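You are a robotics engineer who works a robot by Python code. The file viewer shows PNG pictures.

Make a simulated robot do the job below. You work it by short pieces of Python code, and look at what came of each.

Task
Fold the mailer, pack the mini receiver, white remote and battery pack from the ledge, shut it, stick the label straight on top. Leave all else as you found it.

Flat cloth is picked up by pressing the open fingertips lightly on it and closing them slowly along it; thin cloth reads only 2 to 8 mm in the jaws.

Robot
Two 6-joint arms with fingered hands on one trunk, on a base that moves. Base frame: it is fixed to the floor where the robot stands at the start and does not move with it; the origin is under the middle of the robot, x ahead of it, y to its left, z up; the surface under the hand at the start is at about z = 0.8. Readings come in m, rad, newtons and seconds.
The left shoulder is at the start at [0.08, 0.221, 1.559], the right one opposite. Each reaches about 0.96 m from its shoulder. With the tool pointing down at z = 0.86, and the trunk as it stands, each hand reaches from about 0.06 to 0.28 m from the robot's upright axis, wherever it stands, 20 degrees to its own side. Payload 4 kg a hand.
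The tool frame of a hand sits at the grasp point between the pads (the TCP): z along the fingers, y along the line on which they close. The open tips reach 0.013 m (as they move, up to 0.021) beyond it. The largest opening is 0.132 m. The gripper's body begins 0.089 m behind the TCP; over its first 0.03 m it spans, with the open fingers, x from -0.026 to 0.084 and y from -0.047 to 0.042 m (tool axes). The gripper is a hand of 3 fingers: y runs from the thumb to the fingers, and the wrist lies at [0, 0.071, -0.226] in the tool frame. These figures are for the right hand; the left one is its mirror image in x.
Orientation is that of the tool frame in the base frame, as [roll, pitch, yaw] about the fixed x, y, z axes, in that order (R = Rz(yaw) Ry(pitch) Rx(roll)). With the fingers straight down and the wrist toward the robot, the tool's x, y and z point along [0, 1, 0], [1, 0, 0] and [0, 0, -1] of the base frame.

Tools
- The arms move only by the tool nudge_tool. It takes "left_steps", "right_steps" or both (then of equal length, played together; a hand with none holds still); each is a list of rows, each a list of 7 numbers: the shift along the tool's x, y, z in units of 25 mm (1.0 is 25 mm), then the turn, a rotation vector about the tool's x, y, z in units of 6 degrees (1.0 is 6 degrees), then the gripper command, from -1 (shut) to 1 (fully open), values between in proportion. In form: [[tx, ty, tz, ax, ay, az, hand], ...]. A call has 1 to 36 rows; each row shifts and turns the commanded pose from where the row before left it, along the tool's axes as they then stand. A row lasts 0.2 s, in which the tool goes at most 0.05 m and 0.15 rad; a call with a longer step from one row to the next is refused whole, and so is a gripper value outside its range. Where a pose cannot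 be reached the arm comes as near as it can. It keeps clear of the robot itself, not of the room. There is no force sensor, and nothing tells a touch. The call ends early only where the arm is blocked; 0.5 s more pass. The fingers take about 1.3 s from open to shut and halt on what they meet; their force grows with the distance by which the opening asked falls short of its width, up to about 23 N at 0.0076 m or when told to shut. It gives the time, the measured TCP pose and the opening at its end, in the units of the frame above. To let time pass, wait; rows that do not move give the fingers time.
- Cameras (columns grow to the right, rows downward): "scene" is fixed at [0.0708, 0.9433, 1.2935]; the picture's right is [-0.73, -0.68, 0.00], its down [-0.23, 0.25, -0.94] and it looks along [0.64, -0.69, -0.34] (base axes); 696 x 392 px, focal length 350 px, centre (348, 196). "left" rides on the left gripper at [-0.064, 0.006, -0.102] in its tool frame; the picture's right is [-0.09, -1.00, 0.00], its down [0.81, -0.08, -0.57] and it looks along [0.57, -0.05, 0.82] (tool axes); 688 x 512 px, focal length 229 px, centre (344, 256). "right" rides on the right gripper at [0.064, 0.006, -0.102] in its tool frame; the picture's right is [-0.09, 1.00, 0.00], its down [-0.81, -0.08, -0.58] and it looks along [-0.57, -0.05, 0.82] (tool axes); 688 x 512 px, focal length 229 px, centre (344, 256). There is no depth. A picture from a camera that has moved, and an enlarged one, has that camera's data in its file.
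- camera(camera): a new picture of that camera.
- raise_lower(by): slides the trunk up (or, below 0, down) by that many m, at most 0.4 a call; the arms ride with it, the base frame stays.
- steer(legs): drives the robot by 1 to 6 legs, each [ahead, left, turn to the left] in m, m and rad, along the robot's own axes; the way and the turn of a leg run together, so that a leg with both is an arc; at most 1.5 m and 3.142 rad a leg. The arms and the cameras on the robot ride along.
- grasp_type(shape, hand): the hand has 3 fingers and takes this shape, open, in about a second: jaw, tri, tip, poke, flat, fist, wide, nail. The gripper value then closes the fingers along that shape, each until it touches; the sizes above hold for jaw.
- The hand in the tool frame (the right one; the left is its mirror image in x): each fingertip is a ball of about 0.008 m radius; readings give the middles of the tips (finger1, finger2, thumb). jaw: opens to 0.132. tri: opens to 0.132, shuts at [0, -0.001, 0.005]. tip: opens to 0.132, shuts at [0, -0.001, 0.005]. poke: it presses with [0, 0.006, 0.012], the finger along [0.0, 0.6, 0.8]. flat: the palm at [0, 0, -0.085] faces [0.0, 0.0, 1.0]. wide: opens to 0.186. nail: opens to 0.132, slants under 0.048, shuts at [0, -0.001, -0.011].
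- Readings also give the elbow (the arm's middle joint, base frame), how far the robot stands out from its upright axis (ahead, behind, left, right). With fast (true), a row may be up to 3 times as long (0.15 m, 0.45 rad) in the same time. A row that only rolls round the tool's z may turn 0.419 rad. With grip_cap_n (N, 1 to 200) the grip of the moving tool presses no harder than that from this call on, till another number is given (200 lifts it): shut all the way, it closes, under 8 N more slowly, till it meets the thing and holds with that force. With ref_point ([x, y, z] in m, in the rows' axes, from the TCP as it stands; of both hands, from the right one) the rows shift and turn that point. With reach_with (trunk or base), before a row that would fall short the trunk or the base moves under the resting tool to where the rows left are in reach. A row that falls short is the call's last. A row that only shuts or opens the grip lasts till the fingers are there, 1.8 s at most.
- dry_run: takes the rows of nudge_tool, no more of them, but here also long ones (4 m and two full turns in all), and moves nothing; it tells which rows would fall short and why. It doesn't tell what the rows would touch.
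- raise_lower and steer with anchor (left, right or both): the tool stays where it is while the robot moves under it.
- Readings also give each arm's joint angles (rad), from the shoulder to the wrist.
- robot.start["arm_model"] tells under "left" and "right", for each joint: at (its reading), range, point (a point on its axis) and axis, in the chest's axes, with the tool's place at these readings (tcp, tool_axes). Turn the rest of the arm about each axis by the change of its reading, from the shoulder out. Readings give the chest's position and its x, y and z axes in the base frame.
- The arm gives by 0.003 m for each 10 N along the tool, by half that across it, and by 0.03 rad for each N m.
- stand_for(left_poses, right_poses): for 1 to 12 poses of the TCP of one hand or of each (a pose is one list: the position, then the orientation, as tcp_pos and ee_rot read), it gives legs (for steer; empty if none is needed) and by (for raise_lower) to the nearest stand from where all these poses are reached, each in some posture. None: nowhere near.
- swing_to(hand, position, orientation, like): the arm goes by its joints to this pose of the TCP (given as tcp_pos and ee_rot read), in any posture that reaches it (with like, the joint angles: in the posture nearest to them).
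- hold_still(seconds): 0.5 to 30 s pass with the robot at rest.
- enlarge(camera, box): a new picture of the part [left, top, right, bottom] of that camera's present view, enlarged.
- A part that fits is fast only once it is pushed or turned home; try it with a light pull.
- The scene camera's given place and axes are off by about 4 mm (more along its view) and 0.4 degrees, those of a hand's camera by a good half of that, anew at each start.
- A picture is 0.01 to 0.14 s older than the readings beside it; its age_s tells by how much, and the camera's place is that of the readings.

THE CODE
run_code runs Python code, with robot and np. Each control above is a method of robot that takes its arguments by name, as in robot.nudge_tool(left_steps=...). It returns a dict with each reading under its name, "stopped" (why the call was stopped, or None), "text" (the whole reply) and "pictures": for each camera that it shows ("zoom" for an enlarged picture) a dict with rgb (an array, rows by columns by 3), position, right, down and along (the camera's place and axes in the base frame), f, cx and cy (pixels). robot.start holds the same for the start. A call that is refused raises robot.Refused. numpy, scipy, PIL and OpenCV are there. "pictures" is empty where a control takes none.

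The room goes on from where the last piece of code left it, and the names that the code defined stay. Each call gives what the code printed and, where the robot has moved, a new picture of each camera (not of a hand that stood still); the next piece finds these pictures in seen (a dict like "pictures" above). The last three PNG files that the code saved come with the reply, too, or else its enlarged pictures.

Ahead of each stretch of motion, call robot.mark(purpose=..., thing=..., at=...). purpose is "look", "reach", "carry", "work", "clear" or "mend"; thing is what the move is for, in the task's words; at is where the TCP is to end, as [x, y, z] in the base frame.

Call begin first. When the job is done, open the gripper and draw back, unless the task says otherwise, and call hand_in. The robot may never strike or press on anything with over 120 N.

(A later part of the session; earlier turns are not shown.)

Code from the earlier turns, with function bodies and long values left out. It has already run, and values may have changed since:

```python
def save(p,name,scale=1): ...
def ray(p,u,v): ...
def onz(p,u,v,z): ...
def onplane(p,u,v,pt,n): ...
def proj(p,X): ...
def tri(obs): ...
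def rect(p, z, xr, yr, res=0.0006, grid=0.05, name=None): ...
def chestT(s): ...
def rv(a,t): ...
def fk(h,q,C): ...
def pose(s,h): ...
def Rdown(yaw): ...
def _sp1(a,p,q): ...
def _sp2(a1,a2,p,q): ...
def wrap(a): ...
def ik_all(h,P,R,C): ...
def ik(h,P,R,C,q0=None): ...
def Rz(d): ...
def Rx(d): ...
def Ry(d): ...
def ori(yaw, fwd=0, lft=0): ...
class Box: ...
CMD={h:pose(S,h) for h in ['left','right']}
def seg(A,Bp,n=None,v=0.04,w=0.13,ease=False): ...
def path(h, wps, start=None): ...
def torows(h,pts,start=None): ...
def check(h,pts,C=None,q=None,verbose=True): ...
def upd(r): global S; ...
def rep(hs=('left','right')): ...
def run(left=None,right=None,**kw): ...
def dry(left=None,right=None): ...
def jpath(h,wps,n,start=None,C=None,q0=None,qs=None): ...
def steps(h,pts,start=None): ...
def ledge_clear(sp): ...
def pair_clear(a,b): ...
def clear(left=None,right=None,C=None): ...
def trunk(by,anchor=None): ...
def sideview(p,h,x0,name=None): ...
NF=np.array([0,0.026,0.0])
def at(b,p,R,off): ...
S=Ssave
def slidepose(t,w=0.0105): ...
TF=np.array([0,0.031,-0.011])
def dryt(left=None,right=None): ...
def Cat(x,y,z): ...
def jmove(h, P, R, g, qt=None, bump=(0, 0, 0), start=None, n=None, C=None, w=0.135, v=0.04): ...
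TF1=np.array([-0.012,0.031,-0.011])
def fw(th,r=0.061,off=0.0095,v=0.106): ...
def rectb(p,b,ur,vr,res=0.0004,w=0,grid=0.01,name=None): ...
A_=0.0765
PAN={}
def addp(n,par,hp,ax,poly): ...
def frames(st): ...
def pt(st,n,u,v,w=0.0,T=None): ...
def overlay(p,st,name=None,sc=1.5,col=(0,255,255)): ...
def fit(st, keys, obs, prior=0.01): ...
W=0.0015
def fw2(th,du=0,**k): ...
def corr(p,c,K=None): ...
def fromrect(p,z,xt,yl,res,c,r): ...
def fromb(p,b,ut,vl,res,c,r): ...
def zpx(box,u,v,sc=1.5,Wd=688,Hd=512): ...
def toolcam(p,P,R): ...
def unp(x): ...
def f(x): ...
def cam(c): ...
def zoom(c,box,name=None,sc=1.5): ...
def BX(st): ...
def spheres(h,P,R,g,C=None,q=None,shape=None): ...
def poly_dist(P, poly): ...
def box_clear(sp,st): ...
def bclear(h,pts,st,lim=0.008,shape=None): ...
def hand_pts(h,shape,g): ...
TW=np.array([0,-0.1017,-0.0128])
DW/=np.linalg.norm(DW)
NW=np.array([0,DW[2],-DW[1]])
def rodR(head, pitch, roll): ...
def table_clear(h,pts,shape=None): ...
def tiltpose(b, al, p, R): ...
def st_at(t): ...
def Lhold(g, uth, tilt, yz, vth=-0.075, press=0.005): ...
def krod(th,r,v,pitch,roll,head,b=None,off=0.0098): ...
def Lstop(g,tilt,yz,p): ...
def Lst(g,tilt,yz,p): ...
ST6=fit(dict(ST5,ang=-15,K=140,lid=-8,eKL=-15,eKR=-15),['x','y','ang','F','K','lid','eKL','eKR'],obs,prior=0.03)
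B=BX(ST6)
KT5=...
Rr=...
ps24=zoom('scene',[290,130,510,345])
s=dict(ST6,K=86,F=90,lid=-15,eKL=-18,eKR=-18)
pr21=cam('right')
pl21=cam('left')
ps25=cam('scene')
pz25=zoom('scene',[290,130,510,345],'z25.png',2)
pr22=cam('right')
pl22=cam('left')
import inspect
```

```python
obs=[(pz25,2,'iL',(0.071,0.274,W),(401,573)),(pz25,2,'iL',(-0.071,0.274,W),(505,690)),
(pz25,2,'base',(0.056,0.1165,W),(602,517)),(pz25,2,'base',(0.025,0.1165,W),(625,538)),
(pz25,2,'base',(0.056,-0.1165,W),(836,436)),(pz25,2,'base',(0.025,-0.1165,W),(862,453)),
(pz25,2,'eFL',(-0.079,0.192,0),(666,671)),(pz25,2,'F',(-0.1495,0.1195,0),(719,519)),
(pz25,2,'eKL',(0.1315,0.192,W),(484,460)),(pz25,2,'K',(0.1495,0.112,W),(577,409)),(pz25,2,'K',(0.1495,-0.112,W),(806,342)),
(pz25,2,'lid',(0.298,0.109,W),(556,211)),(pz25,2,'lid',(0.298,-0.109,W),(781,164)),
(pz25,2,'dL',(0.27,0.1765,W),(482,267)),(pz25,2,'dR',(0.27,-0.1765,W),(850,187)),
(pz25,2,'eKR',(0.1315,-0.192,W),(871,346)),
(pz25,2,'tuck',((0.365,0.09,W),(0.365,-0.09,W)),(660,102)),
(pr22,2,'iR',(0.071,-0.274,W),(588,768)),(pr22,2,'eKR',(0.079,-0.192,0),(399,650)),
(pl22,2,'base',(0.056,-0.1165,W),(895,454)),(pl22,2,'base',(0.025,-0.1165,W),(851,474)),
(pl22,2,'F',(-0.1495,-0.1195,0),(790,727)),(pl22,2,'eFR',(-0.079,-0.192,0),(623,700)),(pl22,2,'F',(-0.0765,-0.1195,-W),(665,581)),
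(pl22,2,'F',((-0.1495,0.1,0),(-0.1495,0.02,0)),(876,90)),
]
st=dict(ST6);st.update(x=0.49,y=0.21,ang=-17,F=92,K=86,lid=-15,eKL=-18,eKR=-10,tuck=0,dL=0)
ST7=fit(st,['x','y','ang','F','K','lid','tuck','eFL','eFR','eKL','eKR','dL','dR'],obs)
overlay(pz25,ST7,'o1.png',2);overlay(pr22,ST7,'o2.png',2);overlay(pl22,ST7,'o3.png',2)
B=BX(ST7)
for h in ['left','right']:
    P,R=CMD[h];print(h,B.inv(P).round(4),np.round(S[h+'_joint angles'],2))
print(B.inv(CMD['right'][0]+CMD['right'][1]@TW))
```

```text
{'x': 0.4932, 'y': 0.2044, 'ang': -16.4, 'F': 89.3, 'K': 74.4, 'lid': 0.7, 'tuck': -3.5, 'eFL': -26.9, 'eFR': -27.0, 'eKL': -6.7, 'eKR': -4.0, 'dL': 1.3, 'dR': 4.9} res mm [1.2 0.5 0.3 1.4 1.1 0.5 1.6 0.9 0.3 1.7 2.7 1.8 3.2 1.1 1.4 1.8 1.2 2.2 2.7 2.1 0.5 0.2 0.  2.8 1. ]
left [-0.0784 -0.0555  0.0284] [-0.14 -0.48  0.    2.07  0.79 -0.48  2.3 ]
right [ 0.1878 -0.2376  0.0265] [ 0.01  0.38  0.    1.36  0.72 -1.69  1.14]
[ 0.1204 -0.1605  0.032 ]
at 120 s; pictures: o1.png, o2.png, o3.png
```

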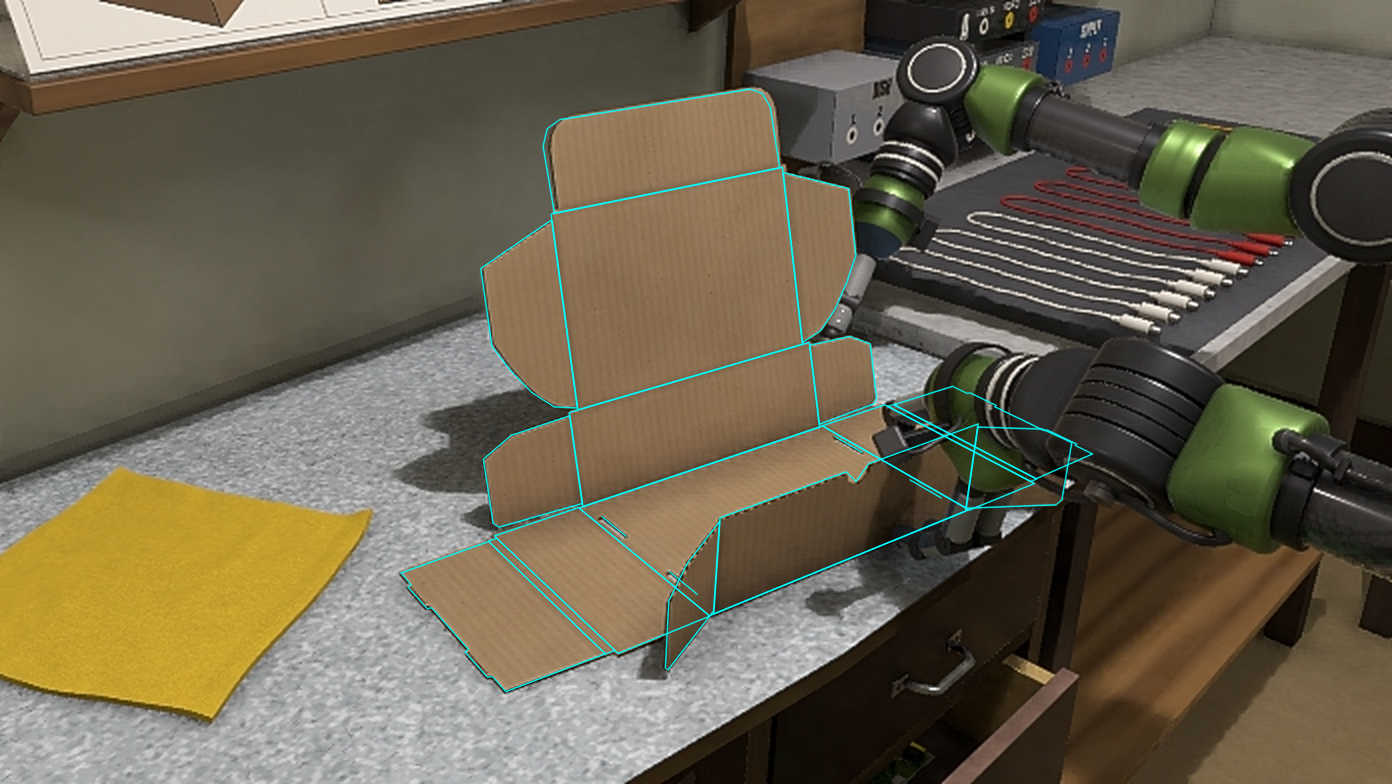

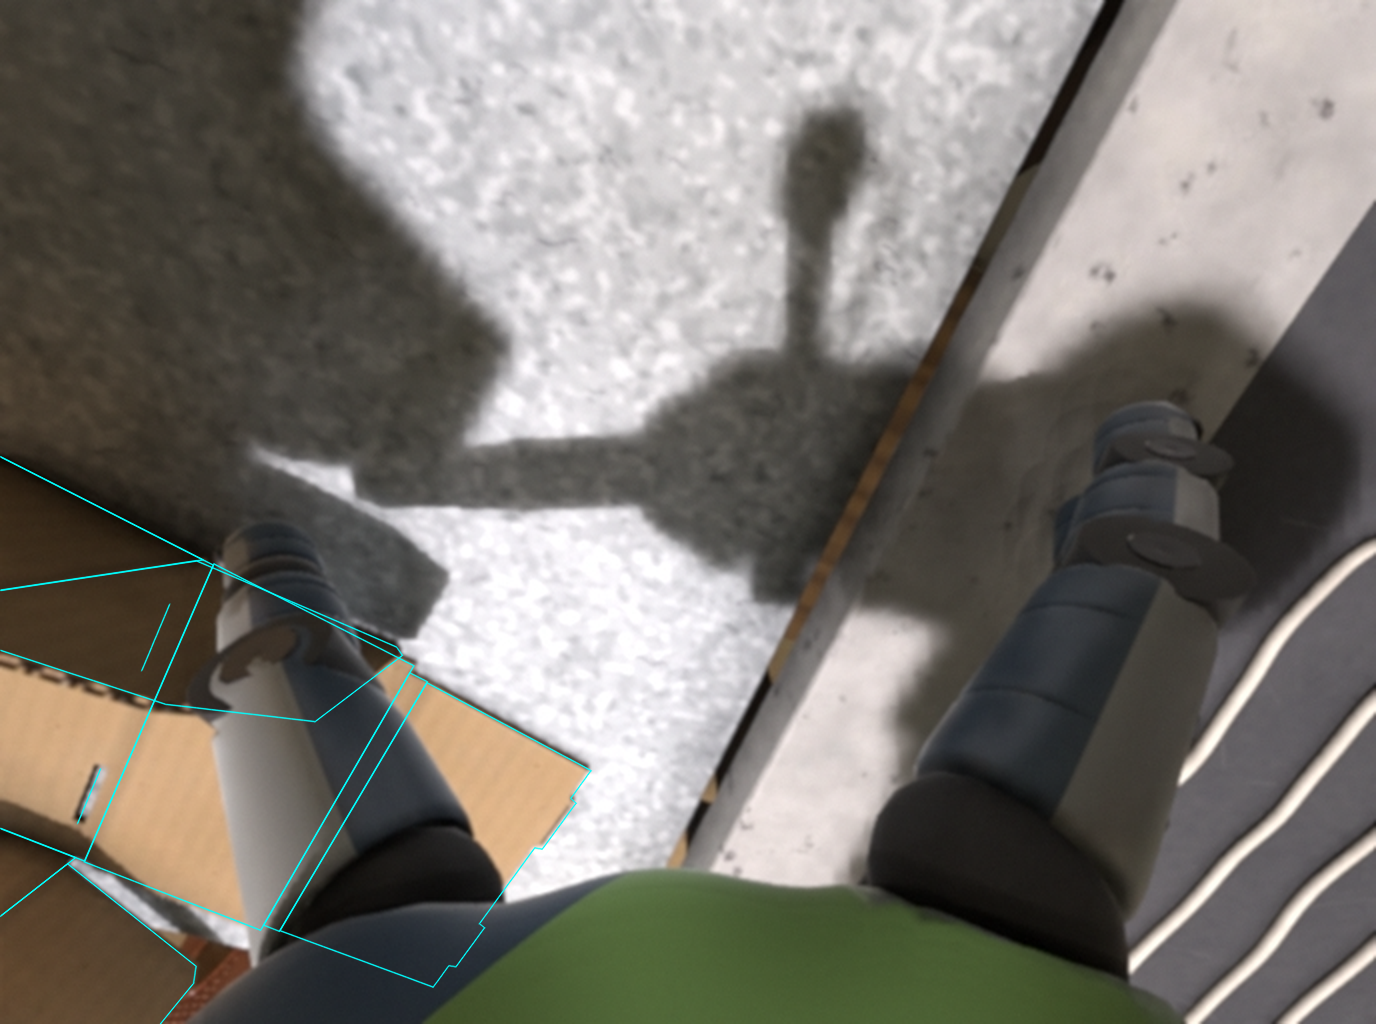

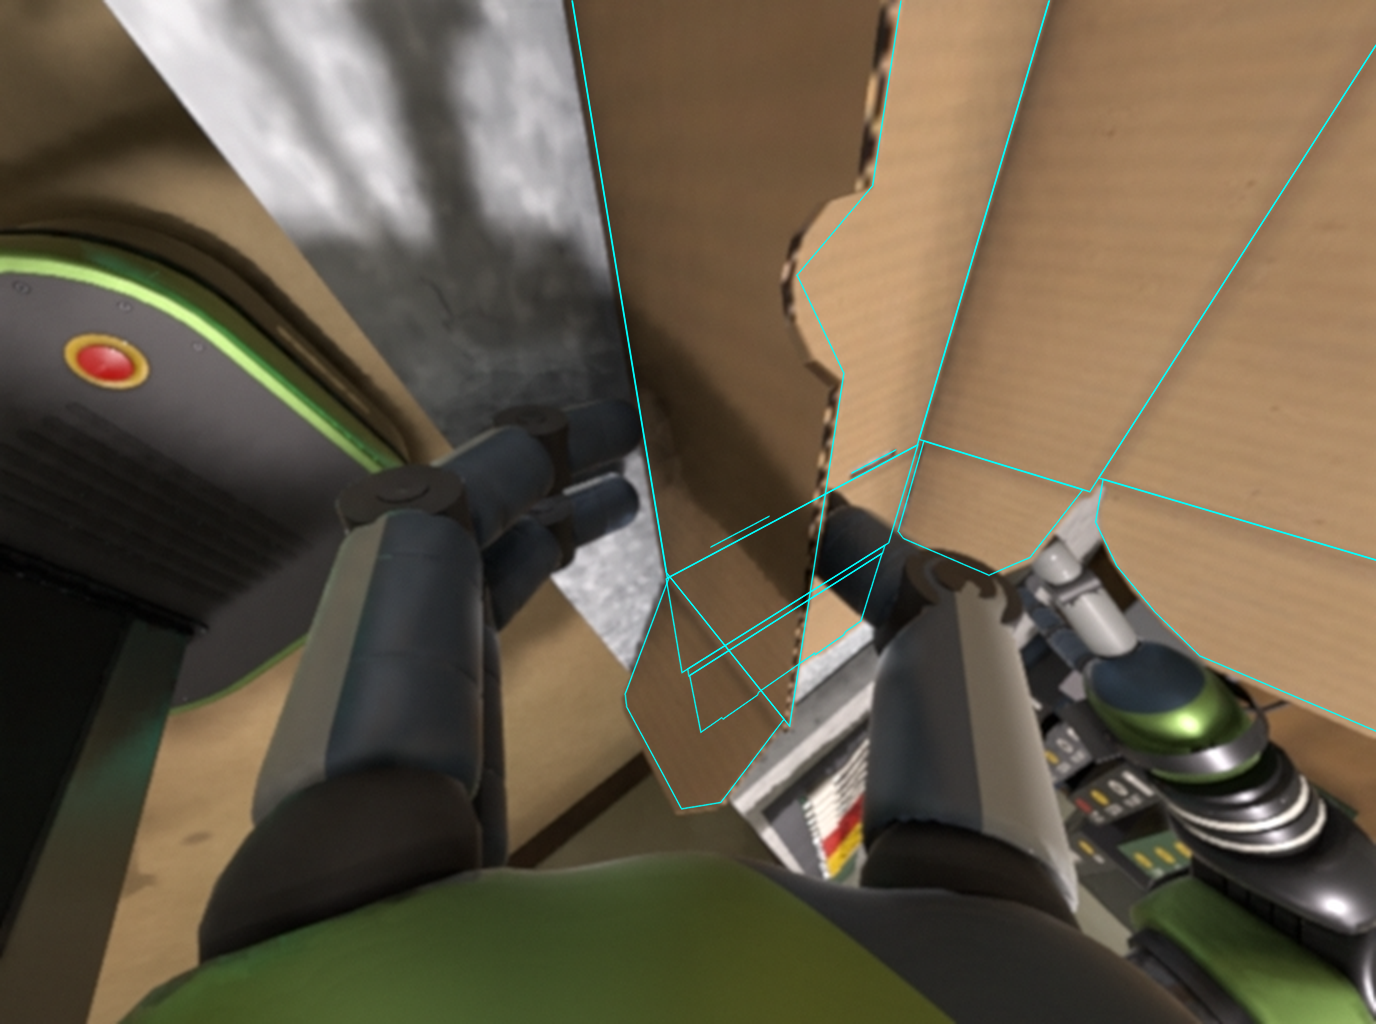

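```python
def earpt(st,ear,e,r=0.055,hh=0.013,off=0.0098):
    s=dict(st);s[ear]=e;su=1 if ear[1]=='K' else -1;sv=1 if ear[2]=='L' else -1
    return pt(s,ear,su*(A_+hh),sv*(0.1195+r),-off),s
def tipose(X,R,tip=TW): return X-R@tip,R
# predicted box after a 2 cm shove at the ear
def moved(st,du,vpush=-0.17,vc=0.136):
    b=BX(st);da=np.degrees(du/(vc-vpush));c=b.p(0,vc,0);s=dict(st);o=c+Rz(da)@(b.p(0,0,0)-c);s.update(x=o[0],y=o[1],ang=st['ang']+da);return s
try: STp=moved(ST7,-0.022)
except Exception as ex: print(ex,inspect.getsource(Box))
print(STp['x'],STp['y'],STp['ang'],pt(STp,'iR',-0.071,-0.274),pt(STp,'iL',0.071,0.274))
res=[]
for e in [0,45,90,125,153]:
    X,s=earpt(STp,'eKR',e);best=[]
    for hd in [90,100,110,120]:
      for p in [35,42,49,56]:
        for ro in [-45,-30,-15,0,15,30]:
            R=Rz(STp['ang'])@rodR(hd,p,ro);P,_=tipose(X,R)
            q,m=ik('right',P,R,chestT(S),np.array(S['right_joint angles']))
            sp=spheres('right',P,R,0.186,q=q);keep=np.ones(len(sp),bool);keep[[25,33]]=False
            c=box_clear(sp[keep],s);ce=c.pop('eKR')[0];c.pop('oR');c.pop('base');c.pop('sR');n=min(c,key=lambda k:c[k][0])
            fz=min(sp[7,2],sp[16,2])
            best.append((round(min(c[n][0],0.02)*1000),round(ce*1000),hd,p,ro,n,round(m,2),round(fz,3),round(sp[7,1],2)))
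    best=[b for b in best if b[1]>=-1 and b[6]>0.15 and (b[7]>0.822 or (b[8]>-0.095 and b[7]>0.787))]
    print(e,sorted(best,reverse=True)[:14])
```

```text
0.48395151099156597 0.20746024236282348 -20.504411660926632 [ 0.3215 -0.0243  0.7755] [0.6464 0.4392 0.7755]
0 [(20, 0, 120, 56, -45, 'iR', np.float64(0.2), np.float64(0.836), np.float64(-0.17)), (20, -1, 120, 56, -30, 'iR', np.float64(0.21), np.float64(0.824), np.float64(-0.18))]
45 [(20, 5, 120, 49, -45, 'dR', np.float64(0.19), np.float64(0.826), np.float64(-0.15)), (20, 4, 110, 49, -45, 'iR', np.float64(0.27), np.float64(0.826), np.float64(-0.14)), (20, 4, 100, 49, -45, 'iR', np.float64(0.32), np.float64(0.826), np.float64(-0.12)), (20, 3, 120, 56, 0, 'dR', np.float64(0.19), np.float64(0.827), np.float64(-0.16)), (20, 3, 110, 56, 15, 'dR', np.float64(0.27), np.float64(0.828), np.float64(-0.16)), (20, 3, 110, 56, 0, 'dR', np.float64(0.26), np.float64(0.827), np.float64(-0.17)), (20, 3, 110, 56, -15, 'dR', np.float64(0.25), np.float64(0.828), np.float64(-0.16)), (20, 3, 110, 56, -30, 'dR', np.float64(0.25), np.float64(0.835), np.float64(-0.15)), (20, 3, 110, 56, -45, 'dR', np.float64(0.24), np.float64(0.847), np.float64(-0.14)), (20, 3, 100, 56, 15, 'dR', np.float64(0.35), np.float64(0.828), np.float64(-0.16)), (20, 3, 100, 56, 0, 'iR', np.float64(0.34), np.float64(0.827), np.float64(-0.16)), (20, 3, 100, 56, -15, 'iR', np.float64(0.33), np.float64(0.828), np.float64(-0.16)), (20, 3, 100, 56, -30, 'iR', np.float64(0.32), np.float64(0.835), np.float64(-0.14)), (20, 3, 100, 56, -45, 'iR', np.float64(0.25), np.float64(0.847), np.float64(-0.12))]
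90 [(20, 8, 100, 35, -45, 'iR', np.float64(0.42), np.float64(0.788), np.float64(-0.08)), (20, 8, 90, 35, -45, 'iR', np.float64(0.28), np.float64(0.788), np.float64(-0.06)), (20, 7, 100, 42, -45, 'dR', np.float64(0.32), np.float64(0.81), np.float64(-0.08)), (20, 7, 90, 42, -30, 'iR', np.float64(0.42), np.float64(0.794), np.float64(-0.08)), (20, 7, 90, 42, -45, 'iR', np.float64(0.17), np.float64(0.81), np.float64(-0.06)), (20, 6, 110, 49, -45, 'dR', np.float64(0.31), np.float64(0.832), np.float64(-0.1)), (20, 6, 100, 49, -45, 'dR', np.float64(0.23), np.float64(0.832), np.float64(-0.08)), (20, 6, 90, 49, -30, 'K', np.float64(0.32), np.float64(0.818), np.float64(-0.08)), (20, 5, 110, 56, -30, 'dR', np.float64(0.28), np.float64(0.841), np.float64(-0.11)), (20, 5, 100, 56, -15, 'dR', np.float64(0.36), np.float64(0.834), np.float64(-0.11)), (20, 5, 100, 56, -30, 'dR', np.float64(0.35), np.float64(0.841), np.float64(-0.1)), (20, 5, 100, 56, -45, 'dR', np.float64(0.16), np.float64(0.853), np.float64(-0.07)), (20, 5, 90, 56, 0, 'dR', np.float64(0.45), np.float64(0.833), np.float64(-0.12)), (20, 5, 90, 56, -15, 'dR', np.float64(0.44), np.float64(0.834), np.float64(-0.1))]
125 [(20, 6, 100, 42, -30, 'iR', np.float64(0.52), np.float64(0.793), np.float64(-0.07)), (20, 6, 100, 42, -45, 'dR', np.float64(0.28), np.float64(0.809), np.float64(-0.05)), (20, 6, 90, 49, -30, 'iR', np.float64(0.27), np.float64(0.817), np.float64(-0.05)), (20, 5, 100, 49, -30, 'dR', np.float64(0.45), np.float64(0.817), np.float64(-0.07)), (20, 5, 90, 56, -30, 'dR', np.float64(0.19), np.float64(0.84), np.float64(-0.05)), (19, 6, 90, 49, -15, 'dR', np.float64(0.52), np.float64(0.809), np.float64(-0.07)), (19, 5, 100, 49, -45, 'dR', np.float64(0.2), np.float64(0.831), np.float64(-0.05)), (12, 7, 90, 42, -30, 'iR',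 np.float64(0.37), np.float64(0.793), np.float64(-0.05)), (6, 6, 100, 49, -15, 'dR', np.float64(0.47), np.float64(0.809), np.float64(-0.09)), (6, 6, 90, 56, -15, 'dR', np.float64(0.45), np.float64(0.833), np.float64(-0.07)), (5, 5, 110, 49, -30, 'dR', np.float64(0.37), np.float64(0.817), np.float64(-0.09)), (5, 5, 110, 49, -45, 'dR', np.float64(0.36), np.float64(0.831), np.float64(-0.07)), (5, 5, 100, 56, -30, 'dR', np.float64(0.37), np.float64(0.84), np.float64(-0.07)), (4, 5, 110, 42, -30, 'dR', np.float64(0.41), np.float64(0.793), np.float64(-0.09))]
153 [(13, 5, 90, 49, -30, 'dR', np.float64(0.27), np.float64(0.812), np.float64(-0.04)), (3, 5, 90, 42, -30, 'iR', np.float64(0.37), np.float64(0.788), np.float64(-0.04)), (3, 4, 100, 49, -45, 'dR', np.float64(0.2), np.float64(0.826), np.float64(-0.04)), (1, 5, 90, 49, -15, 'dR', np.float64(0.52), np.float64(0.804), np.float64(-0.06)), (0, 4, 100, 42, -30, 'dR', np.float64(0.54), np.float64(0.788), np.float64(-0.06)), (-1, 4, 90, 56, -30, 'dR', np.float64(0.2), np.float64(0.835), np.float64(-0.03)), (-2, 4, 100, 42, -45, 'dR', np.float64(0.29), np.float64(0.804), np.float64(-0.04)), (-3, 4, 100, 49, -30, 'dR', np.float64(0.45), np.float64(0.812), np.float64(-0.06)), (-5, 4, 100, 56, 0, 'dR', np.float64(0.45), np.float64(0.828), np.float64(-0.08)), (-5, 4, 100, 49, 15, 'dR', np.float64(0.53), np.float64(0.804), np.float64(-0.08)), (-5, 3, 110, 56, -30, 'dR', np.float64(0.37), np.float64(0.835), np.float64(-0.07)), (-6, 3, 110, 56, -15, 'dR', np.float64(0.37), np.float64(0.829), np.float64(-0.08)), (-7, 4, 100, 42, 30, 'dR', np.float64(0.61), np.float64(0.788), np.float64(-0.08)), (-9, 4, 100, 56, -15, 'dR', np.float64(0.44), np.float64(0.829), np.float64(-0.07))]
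at 120 s; pictures: none, as the robot has not moved
```

```python
Bp=BX(STp)
# left: out from the front wall, over to the floor's left half
PL,RL=CMD['left']
Ph,Rh=Bp.pose((-0.018,0.078,0.013),ori(90))
up1=(PL+np.array([0,0,0.035])-RL[:,2]*0.012,RL,0.04)
L1=path('left',[(*up1,dict(n=3))])
Pm,Rm=Bp.pose((-0.06,-0.02,0.105),ori(150,15))
L1+=path('left',[(Pm,Rm,0.07,dict(n=3))],start=L1[-1])
Pm2,Rm2=Bp.pose((-0.025,0.06,0.10),ori(105,4))
L1+=path('left',[(Pm2,Rm2,0.132,dict(n=6)),(Ph+[0,0,0.03],Rh,0.132,dict(n=3)),(Ph+[0,0,0.003],Rh,0.132,dict(n=1)),(Ph-[0,0,0.006],Rh,0.132,dict(n=2))],start=L1[-1])
check('left',L1);bclear('left',L1,ST7);bclear('left',L1,STp)
# right: shove then sweep
def sweep(st,ear,es,oris,h='right',**k):
    out=[];ss=[]
    for e,o in zip(es,oris):
        X,s=earpt(st,ear,e,**k);R=Rz(st['ang'])@rodR(*o) if h=='right' else Rz(st['ang'])@MV@rodR(*o)@MX
        out.append((*tipose(X,R),0.186));ss.append(s)
    return out,ss
MV=np.diag([1,-1,1.]);MX=np.diag([-1,1,1.])
a,_=sweep(ST7,'eKR',[-10],[(108,55,0)],hh=0.024);b,_=sweep(STp,'eKR',[2],[(106,55,-10)],hh=0.024)
R1=path('right',[(None,None,None,dict(n=1)),(*a[0],dict(n=5)),(*b[0],dict(n=5))])
check('right',R1);table_clear('right',R1);bclear('right',R1[:6],ST7)
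es=np.linspace(2,153,13)[1:];oo=[np.array([106,55,-10])+(np.array([90,50,-30])-[106,55,-10])*t for t in np.linspace(0,1,13)[1:]]
R2,ss=sweep(STp,'eKR',es,oo,hh=0.016);check('right',R2);table_clear('right',R2);bclear('right',R2,ss,lim=0.015)
print(pair_clear(spheres('left',*L1[-1]),spheres('right',*R2[-1])))
print(dryt(L1,R1+[R1[-1]]*(len(L1)-len(R1))))
```

```text
left rows 18 min margin -0.08 at 14 max dq 0.27 q end [ 0.14  0.29  0.    1.45  0.68 -2.01  1.29]
left near: {'base': '-6mm row17 sph25', 'F': '7mm row0 sph27', 'oL': '-6mm row17 sph7'}
left near: {'base': '-6mm row17 sph25', 'F': '-4mm row0 sph7', 'oL': '-6mm row17 sph7'}
right rows 11 min margin 0.29 at 8 max dq 0.12 q end [-0.05  0.23  0.    1.59  0.56 -1.72  1.99]
right table clear 1mm row1 sph16
right near: {'eKR': '0mm row5 sph28'}
right rows 12 min margin 0.26 at 11 max dq 0.90 q end [-0.28  0.15  0.    1.66  0.54 -1.43  2.75]
right table clear 2mm row0 sph7
right near: {'base': '14mm row11 sph25', 'eKR': '-3mm row6 sph33', 'dR': '11mm row11 sph5', 'oR': '6mm row0 sph25'}
0.08861641807389262
left hand would fall short: row 13, 14, 15, 16, 17 (row 13: joint 5 at its end (1 is at the shoulder); short by 0.019 m and 0.087 rad; another posture of the arm reaches the last pose; with reach_with the robot looks for a place from which the rows are in reach)
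at 120 s; pictures: scene
```

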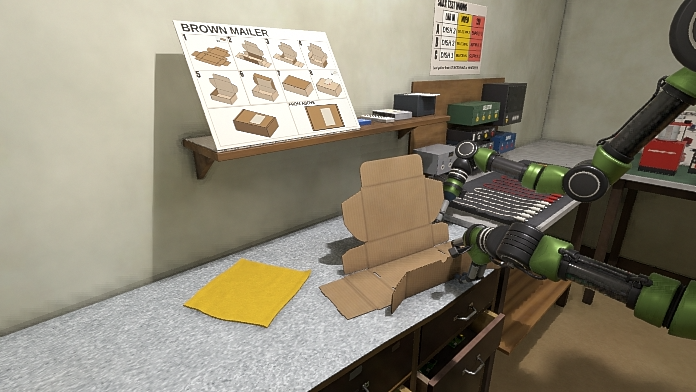

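```python
for yaw in [100,110,120,130]:
    for fw in [0,5]:
        Ph,Rh=Bp.pose((-0.012,0.078,0.013),ori(yaw,fw))
        q,m=ik('left',Ph,Rh,chestT(S));q2,m2=ik('left',Ph+[0,0,0.08],Rh,chestT(S))
        s=dict(STp);s['K']=90
        c=box_clear(spheres('left',Ph,Rh,0.132,q=q),s);print(yaw,fw,round(m,2),round(m2,2),q.round(2),{n:round(d*1000) for n,(d,k) in c.items() if d<0.03})
```

```text
100 0 0.09 -0.08 [ 0.14  0.27  0.    1.49  0.71 -1.92  1.45] {'base': 0, 'lid': -1, 'dL': 5, 'oL': 0}
100 5 0.13 -0.03 [ 0.16  0.22  0.    1.55  0.73 -1.88  1.39] {'base': 1, 'F': 28, 'lid': 10, 'eFL': 28, 'dL': 13, 'oL': -2}
110 0 0.18 0.02 [ 0.15  0.24  0.    1.53  0.72 -1.82  1.59] {'base': 0, 'F': 22, 'lid': 3, 'eFL': 22, 'dL': 4, 'oL': 0}
110 5 0.23 0.07 [ 0.17  0.19  0.    1.59  0.75 -1.78  1.53] {'base': 2, 'F': 19, 'lid': 14, 'eFL': 19, 'dL': 14, 'oL': -3}
120 0 0.29 0.12 [ 0.15  0.2   0.    1.58  0.71 -1.72  1.72] {'base': 0, 'F': 12, 'lid': 10, 'eFL': 12, 'dL': 9, 'oL': 0}
120 5 0.33 0.17 [ 0.17  0.16  0.    1.63  0.75 -1.67  1.67] {'base': 3, 'F': 9, 'lid': 20, 'eFL': 9, 'dL': 19, 'oL': -4}
130 0 0.39 0.22 [ 0.14  0.17  0.    1.62  0.68 -1.62  1.86] {'base': 0, 'F': 1, 'lid': 20, 'eFL': 1, 'dL': 17, 'oL': 0}
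130 5 0.44 0.27 [ 0.17  0.12  0.    1.67  0.73 -1.57  1.81] {'base': -3, 'F': 0, 'lid': 29, 'eFL': 0, 'dL': 27, 'oL': -5}
at 120 s; pictures: none, as the robot has not moved
```

```python
Ph,Rh=Bp.pose((-0.005,0.082,0.013),ori(120))
up1=(PL+np.array([0,0,0.030])-RL[:,2]*0.008+B.pose((0,0,0),np.eye(3))[1]@np.array([-0.004,0,0]),RL,0.042)
L1=path('left',[(*up1,dict(n=3))])
Pm,Rm=Bp.pose((-0.066,-0.025,0.10),ori(158,20))
L1+=path('left',[(Pm,Rm,0.07,dict(n=3))],start=L1[-1])
Pm2,Rm2=Bp.pose((-0.018,0.066,0.10),ori(126,4))
L1+=path('left',[(Pm2,Rm2,0.132,dict(n=5)),(Ph+[0,0,0.03],Rh,0.132,dict(n=3)),(Ph+[0,0,0.003],Rh,0.132,dict(n=2)),(Ph-[0,0,0.006],Rh,0.132,dict(n=2))],start=L1[-1])
check('left',L1);bclear('left',L1[:6],ST7);bclear('left',L1[4:],STp)
a,_=sweep(ST7,'eKR',[-11],[(108,56,8)],hh=0.028);b,_=sweep(STp,'eKR',[2],[(106,56,-8)],hh=0.024)
R1=path('right',[(None,None,None,dict(n=2)),(*a[0],dict(n=5)),(*b[0],dict(n=5))])
check('right',R1);table_clear('right',R1)
d=dryt(L1,R1+[R1[-1]]*(len(L1)-len(R1)));print(d)
if 'short' not in d:
    robot.mark(purpose='reach',thing='mailer floor (hold it down) and right back ear',at=Ph.tolist())
    run(L1,R1)
    pz26=zoom('scene',[290,130,510,345],'z26.png',2);pr23=cam('right');pl23=cam('left');save(pr23,'r23.png',2);save(pl23,'l23.png',2)
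```

```text
left rows 18 min margin 0.21 at 10 max dq 0.19 q end [ 0.15  0.22  0.    1.53  0.71 -1.7   1.71]
left near: {'F': '7mm row0 sph27'}
left near: {'base': '-6mm row13 sph25', 'F': '3mm row4 sph15', 'eFL': '5mm row7 sph16', 'oL': '-6mm row13 sph7'}
right rows 12 min margin 0.28 at 8 max dq 0.09 q end [-0.06  0.23  0.    1.59  0.55 -1.73  1.96]
right table clear 1mm row0 sph16
every row is in reach
left P [0.5085 0.2854 0.7885] err mm [ 0.5 -0.6  4.5] rot deg [ 0.2 -0.4 -0.1] w 0.1316
right P [ 0.4887 -0.0902  0.803 ] err mm [ 0.7 -1.7  3. ] rot deg [ 0.2  0.3 -0.2] w 0.186
at 124 s; pictures: scene, right, left, z26.png, r23.png, l23.png
```

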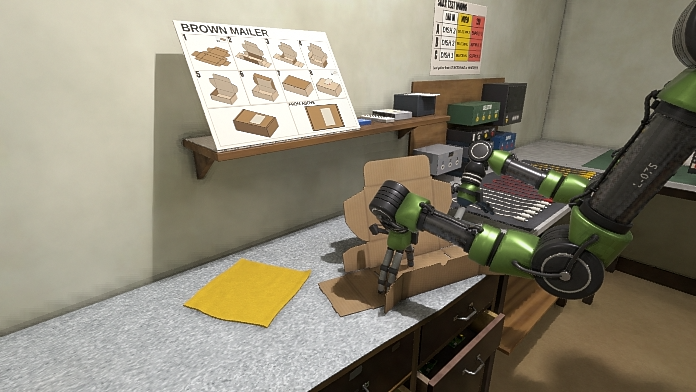

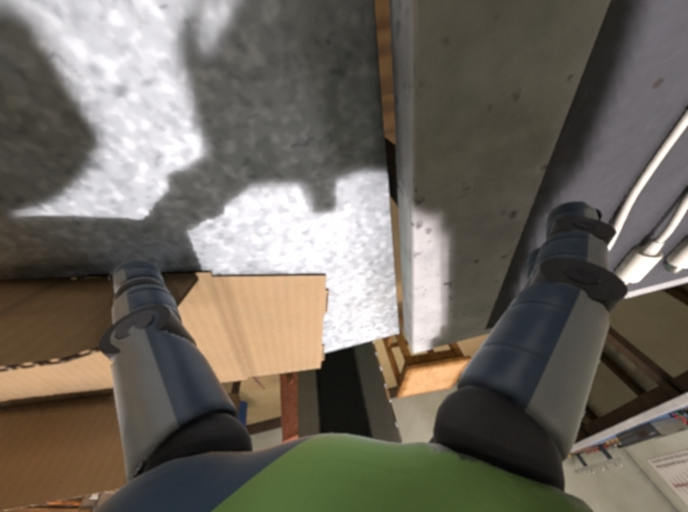

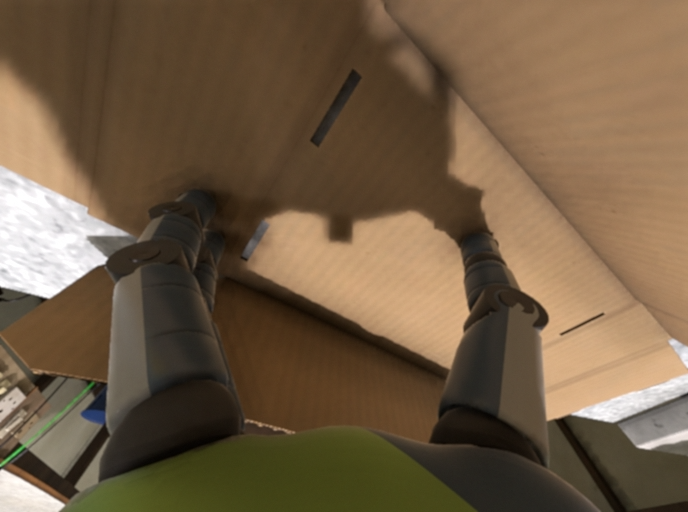

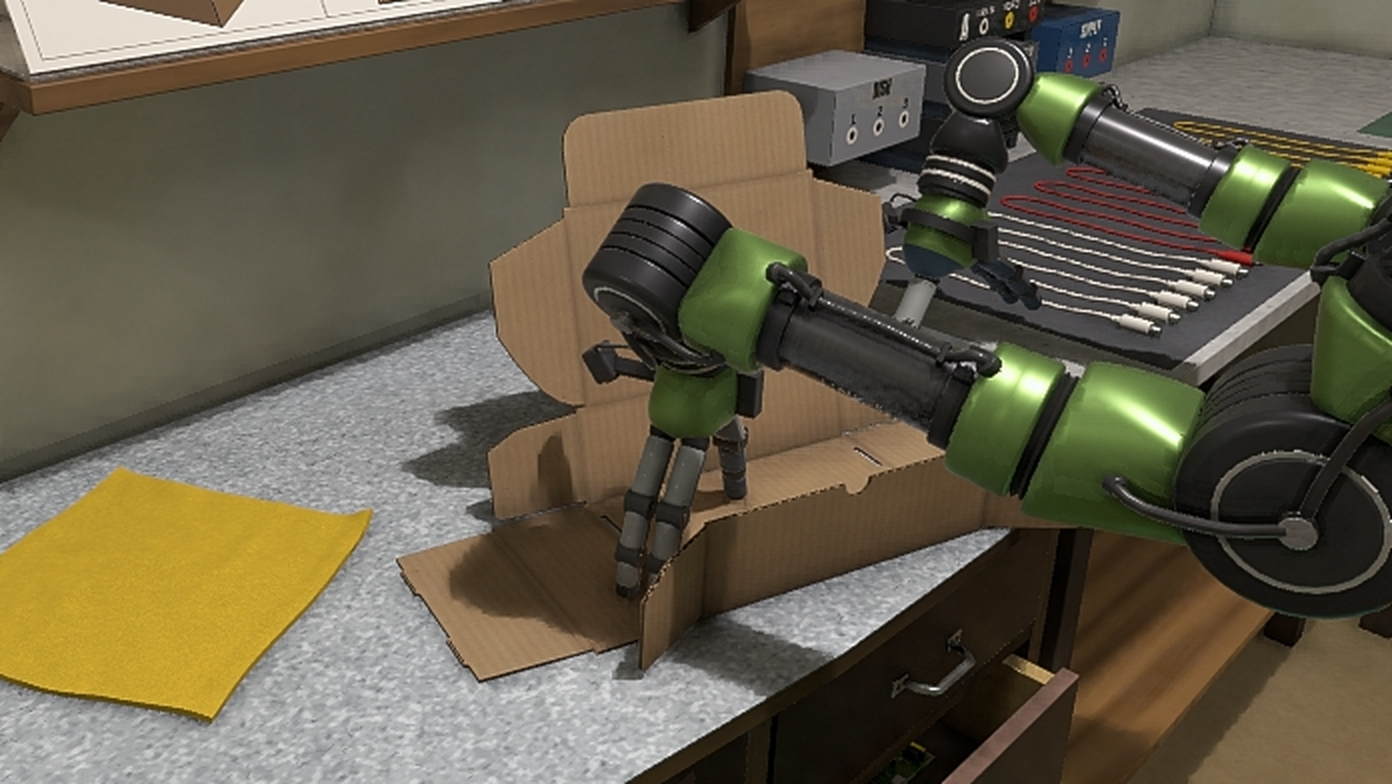

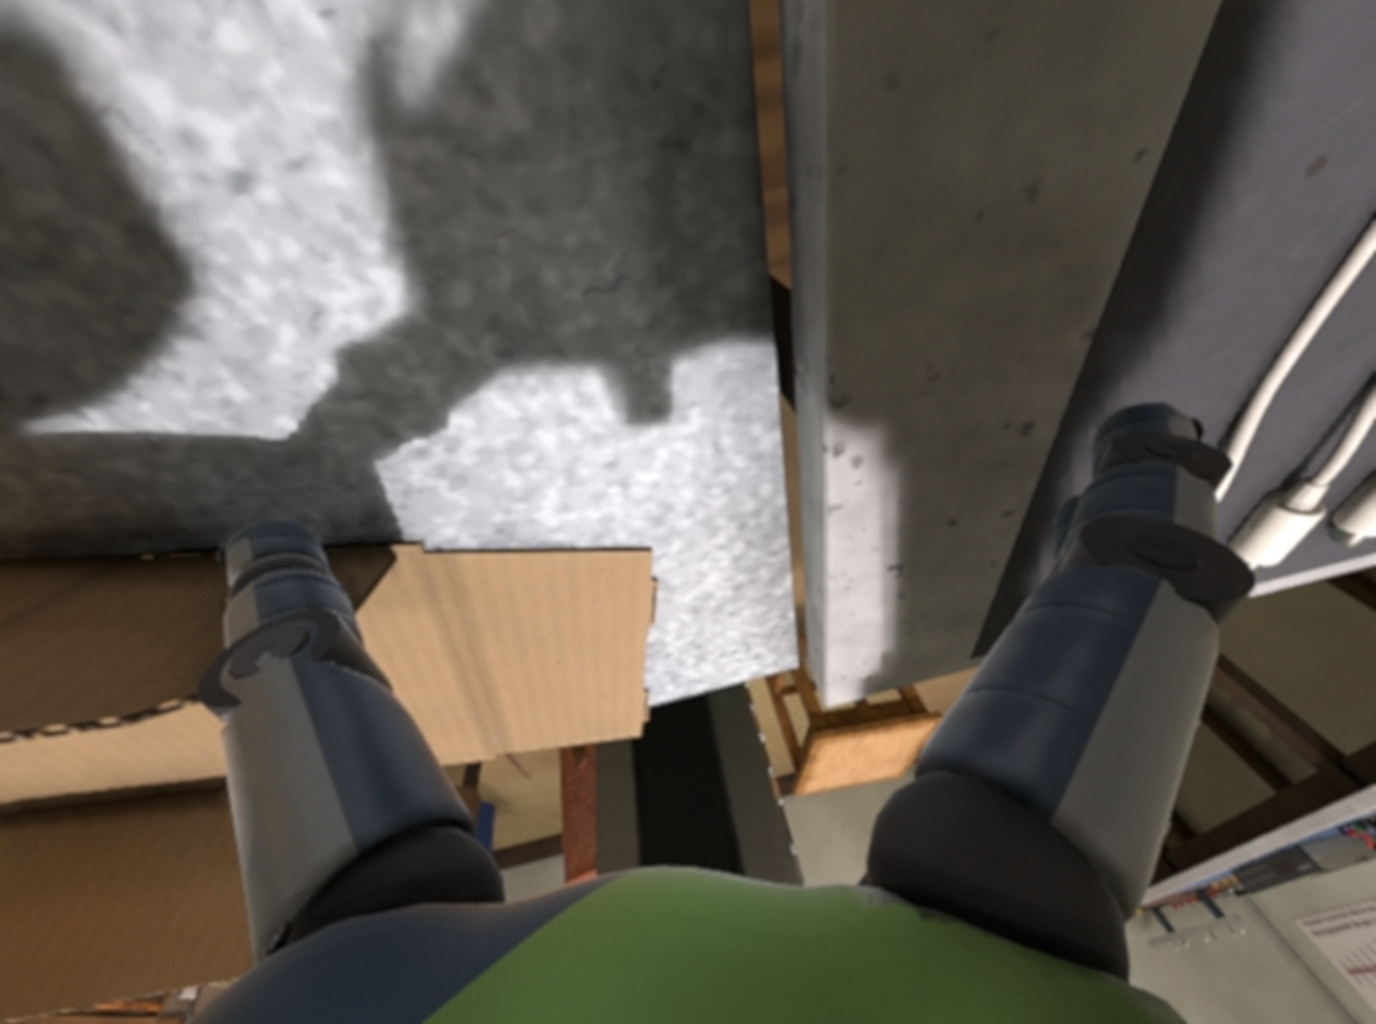

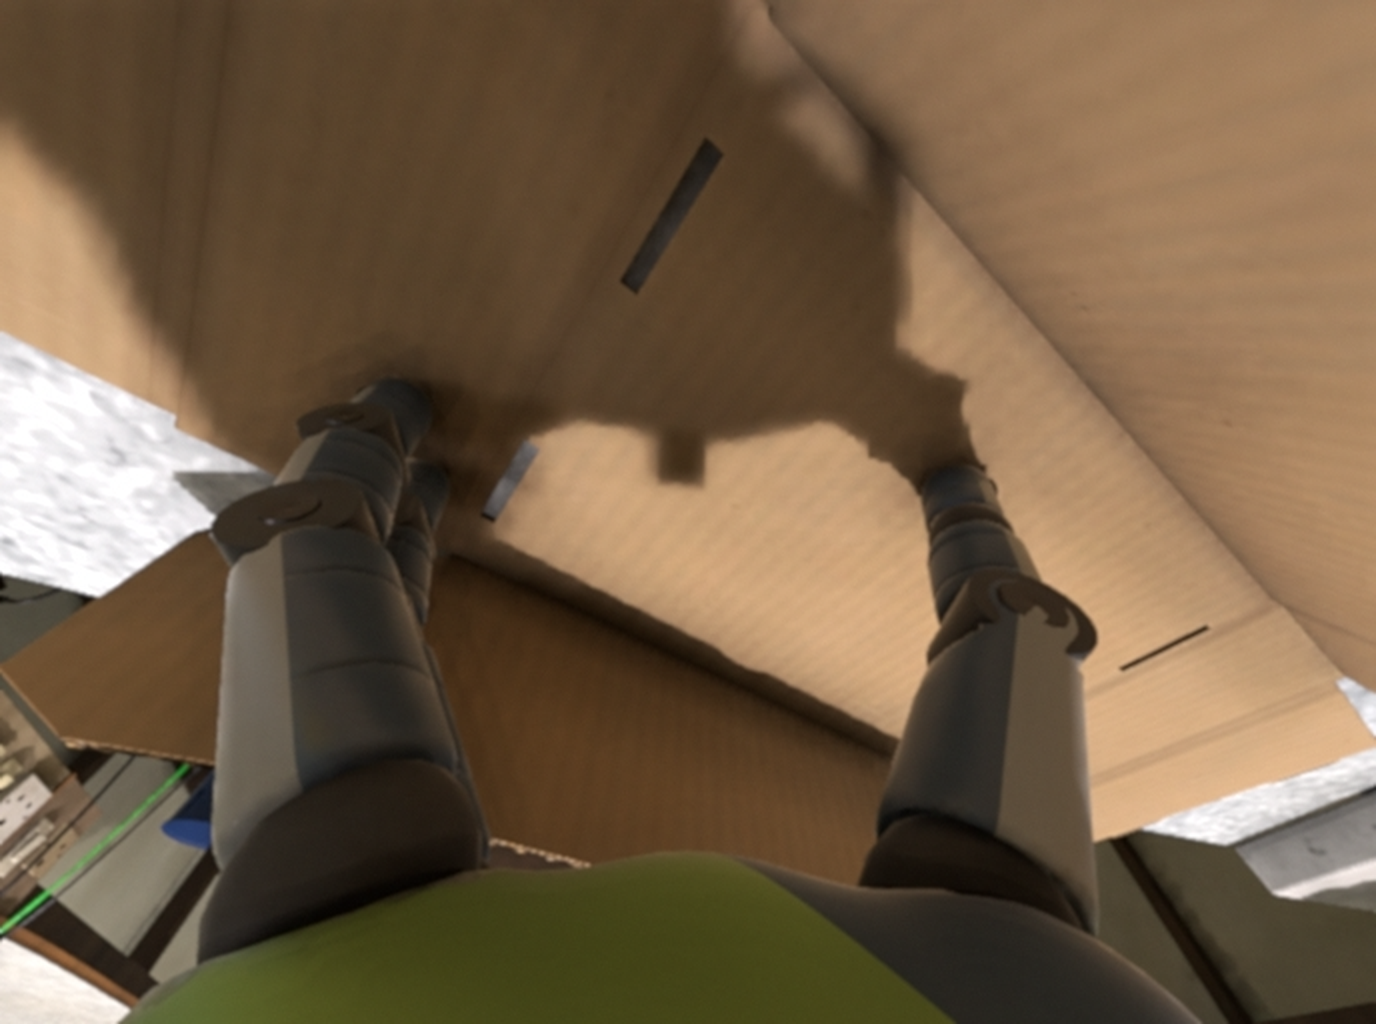

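```python
obs=[(pz26,2,'iL',(0.071,0.274,W),(398,559)),(pz26,2,'iL',(-0.071,0.274,W),(479,680)),
(pz26,2,'eFL',(-0.079,0.192,0),(641,671)),(pz26,2,'F',(-0.1495,0.1195,0),(707,523)),
(pz26,2,'eKL',(0.1315,0.192,W),(489,452)),(pz26,2,'K',(0.1495,0.112,W),(583,405)),
(pz26,2,'lid',(0.298,0.109,W),(566,208)),(pz26,2,'lid',(0.298,-0.109,W),(808,169)),
(pz26,2,'dL',(0.27,0.1765,W),(489,263)),(pz26,2,'dR',(0.27,-0.1765,W),(881,195)),
(pr23,2,'iR',(0.071,-0.274,W),(651,549)),(pr23,2,'iR',(-0.071,-0.274,W),(642,736)),(pr23,2,'eKR',(0.079,-0.192,0),(394,548)),
(pl23,2,'base',(0.056,0.1165,W),(714,146)),(pl23,2,'base',(0.025,0.1165,W),(629,288)),(pl23,2,'base',(-0.056,0.1165,W),(488,518)),
(pl23,2,'base',(0.056,-0.1165,W),(1208,628)),(pl23,2,'base',(0.025,-0.1165,W),(1121,669)),
]
ST8=fit(STp,['x','y','ang','F','K','lid','eKR','dR'],obs);B=BX(ST8)
print(pt(ST8,'iR',-0.071,-0.274))
Xt=S['right_tcp_pos'] if 'right_tcp_pos' in S else None
P,R=pose(S,'right');print(B.inv(P+R@TW),B.inv(CMD['right'][0]+CMD['right'][1]@TW))
overlay(pr23,ST8,'o2.png',2);overlay(pl23,ST8,'o3.png',2)
```

```text
{'x': 0.4841, 'y': 0.2106, 'ang': -21.8, 'F': 89.5, 'K': 73.0, 'lid': 2.7, 'eKR': -0.7, 'dR': 6.0} res mm [0.6 0.8 1.7 1.  1.9 2.7 2.8 3.2 0.7 0.8 2.  0.8 3.5 0.9 1.5 0.8 1.6 1.1]
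[ 0.3166 -0.0175  0.7755]
[ 0.097  -0.177   0.0228] [ 0.0954 -0.1758  0.0195]
at 124 s; pictures: o2.png, o3.png
```

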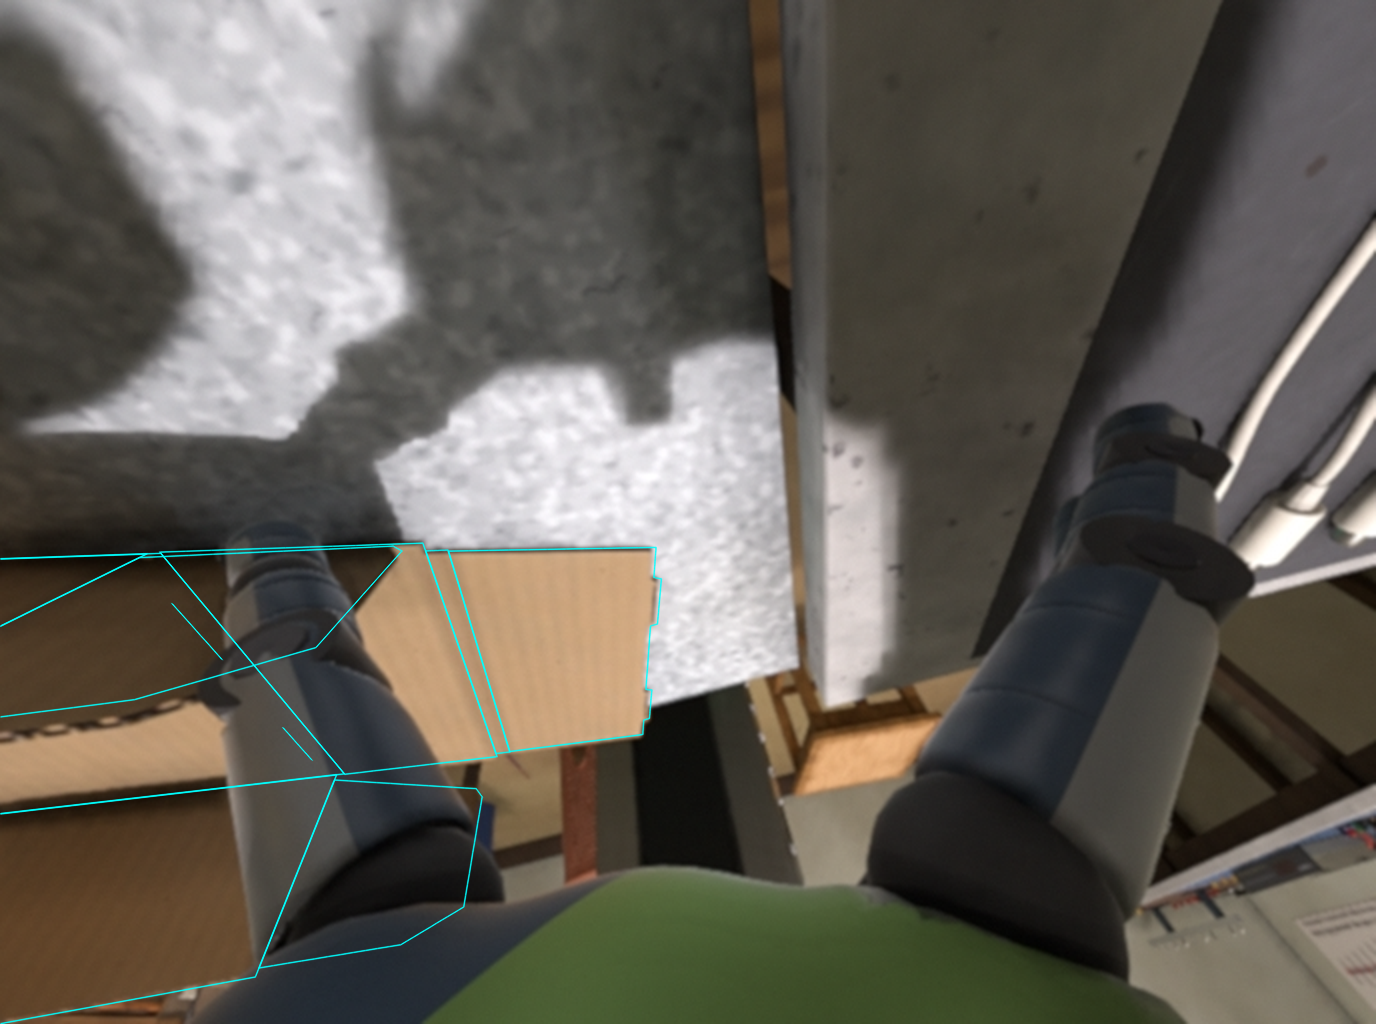

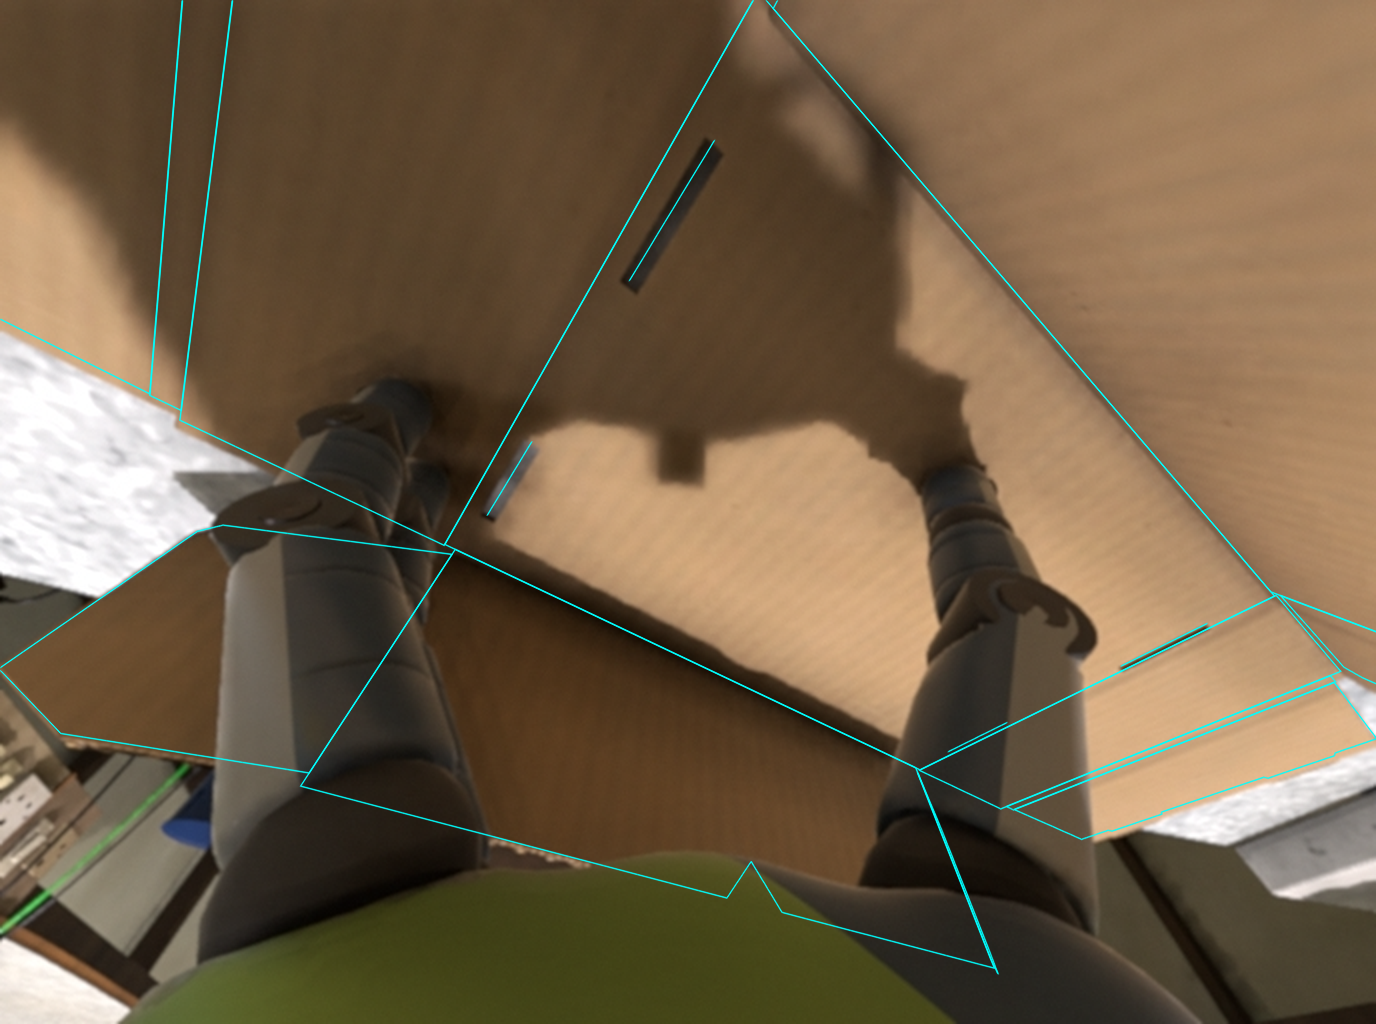

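```python
def bias(h):
    return pose(S,h)[0]-CMD[h][0]
bR=np.array([0.0007,-0.0015,0.0025])
ts=np.linspace(0,1,15)[1:];R2=[];ss=[]
for t in ts:
    te=t+0.04*np.sin(2*np.pi*t)*(-1)
    e=153*te;o=np.array([107,56,-8])+(np.array([90,50,-30])-[107,56,-8])*te**1.3
    a,s=sweep(ST8,'eKR',[e],[o],hh=np.interp(e,[0,60,110,153],[0.024,0.018,0.012,0.012]));R2.append((a[0][0]-bR*min(1,t*3),a[0][1],0.186));ss+=s
check('right',R2);table_clear('right',[(p+bR,r,g) for p,r,g in R2]);bclear('right',[(p+bR,r,g) for p,r,g in R2],ss,lim=0.012)
d=dryt(None,R2);print(d)
if 'short' not in d:
    robot.mark(purpose='work',thing='mailer: fold right back ear in',at=R2[-1][0].tolist())
    run(None,R2)
    pz27=zoom('scene',[290,130,510,345],'z27.png',2);pr24=cam('right');pl24=cam('left')
    s=dict(ST8);s['eKR']=153;overlay(pr24,s,'r24.png',2);overlay(pl24,s,'l24.png',2)
```

```text
right rows 14 min margin 0.23 at 13 max dq 0.08 q end [-0.29  0.13  0.    1.66  0.52 -1.4   2.77]
right table clear 12mm row7 sph7
right near: {'base': '11mm row13 sph25', 'eKR': '-3mm row7 sph33', 'dR': '11mm row13 sph5'}
every row is in reach
right P [0.427  0.0528 0.7974] err mm [ 0.4 -0.4  3.6] rot deg [ 0.4  0.2 -0.2] w 0.186
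at 128 s; pictures: scene, right, z27.png, r24.png, l24.png
```

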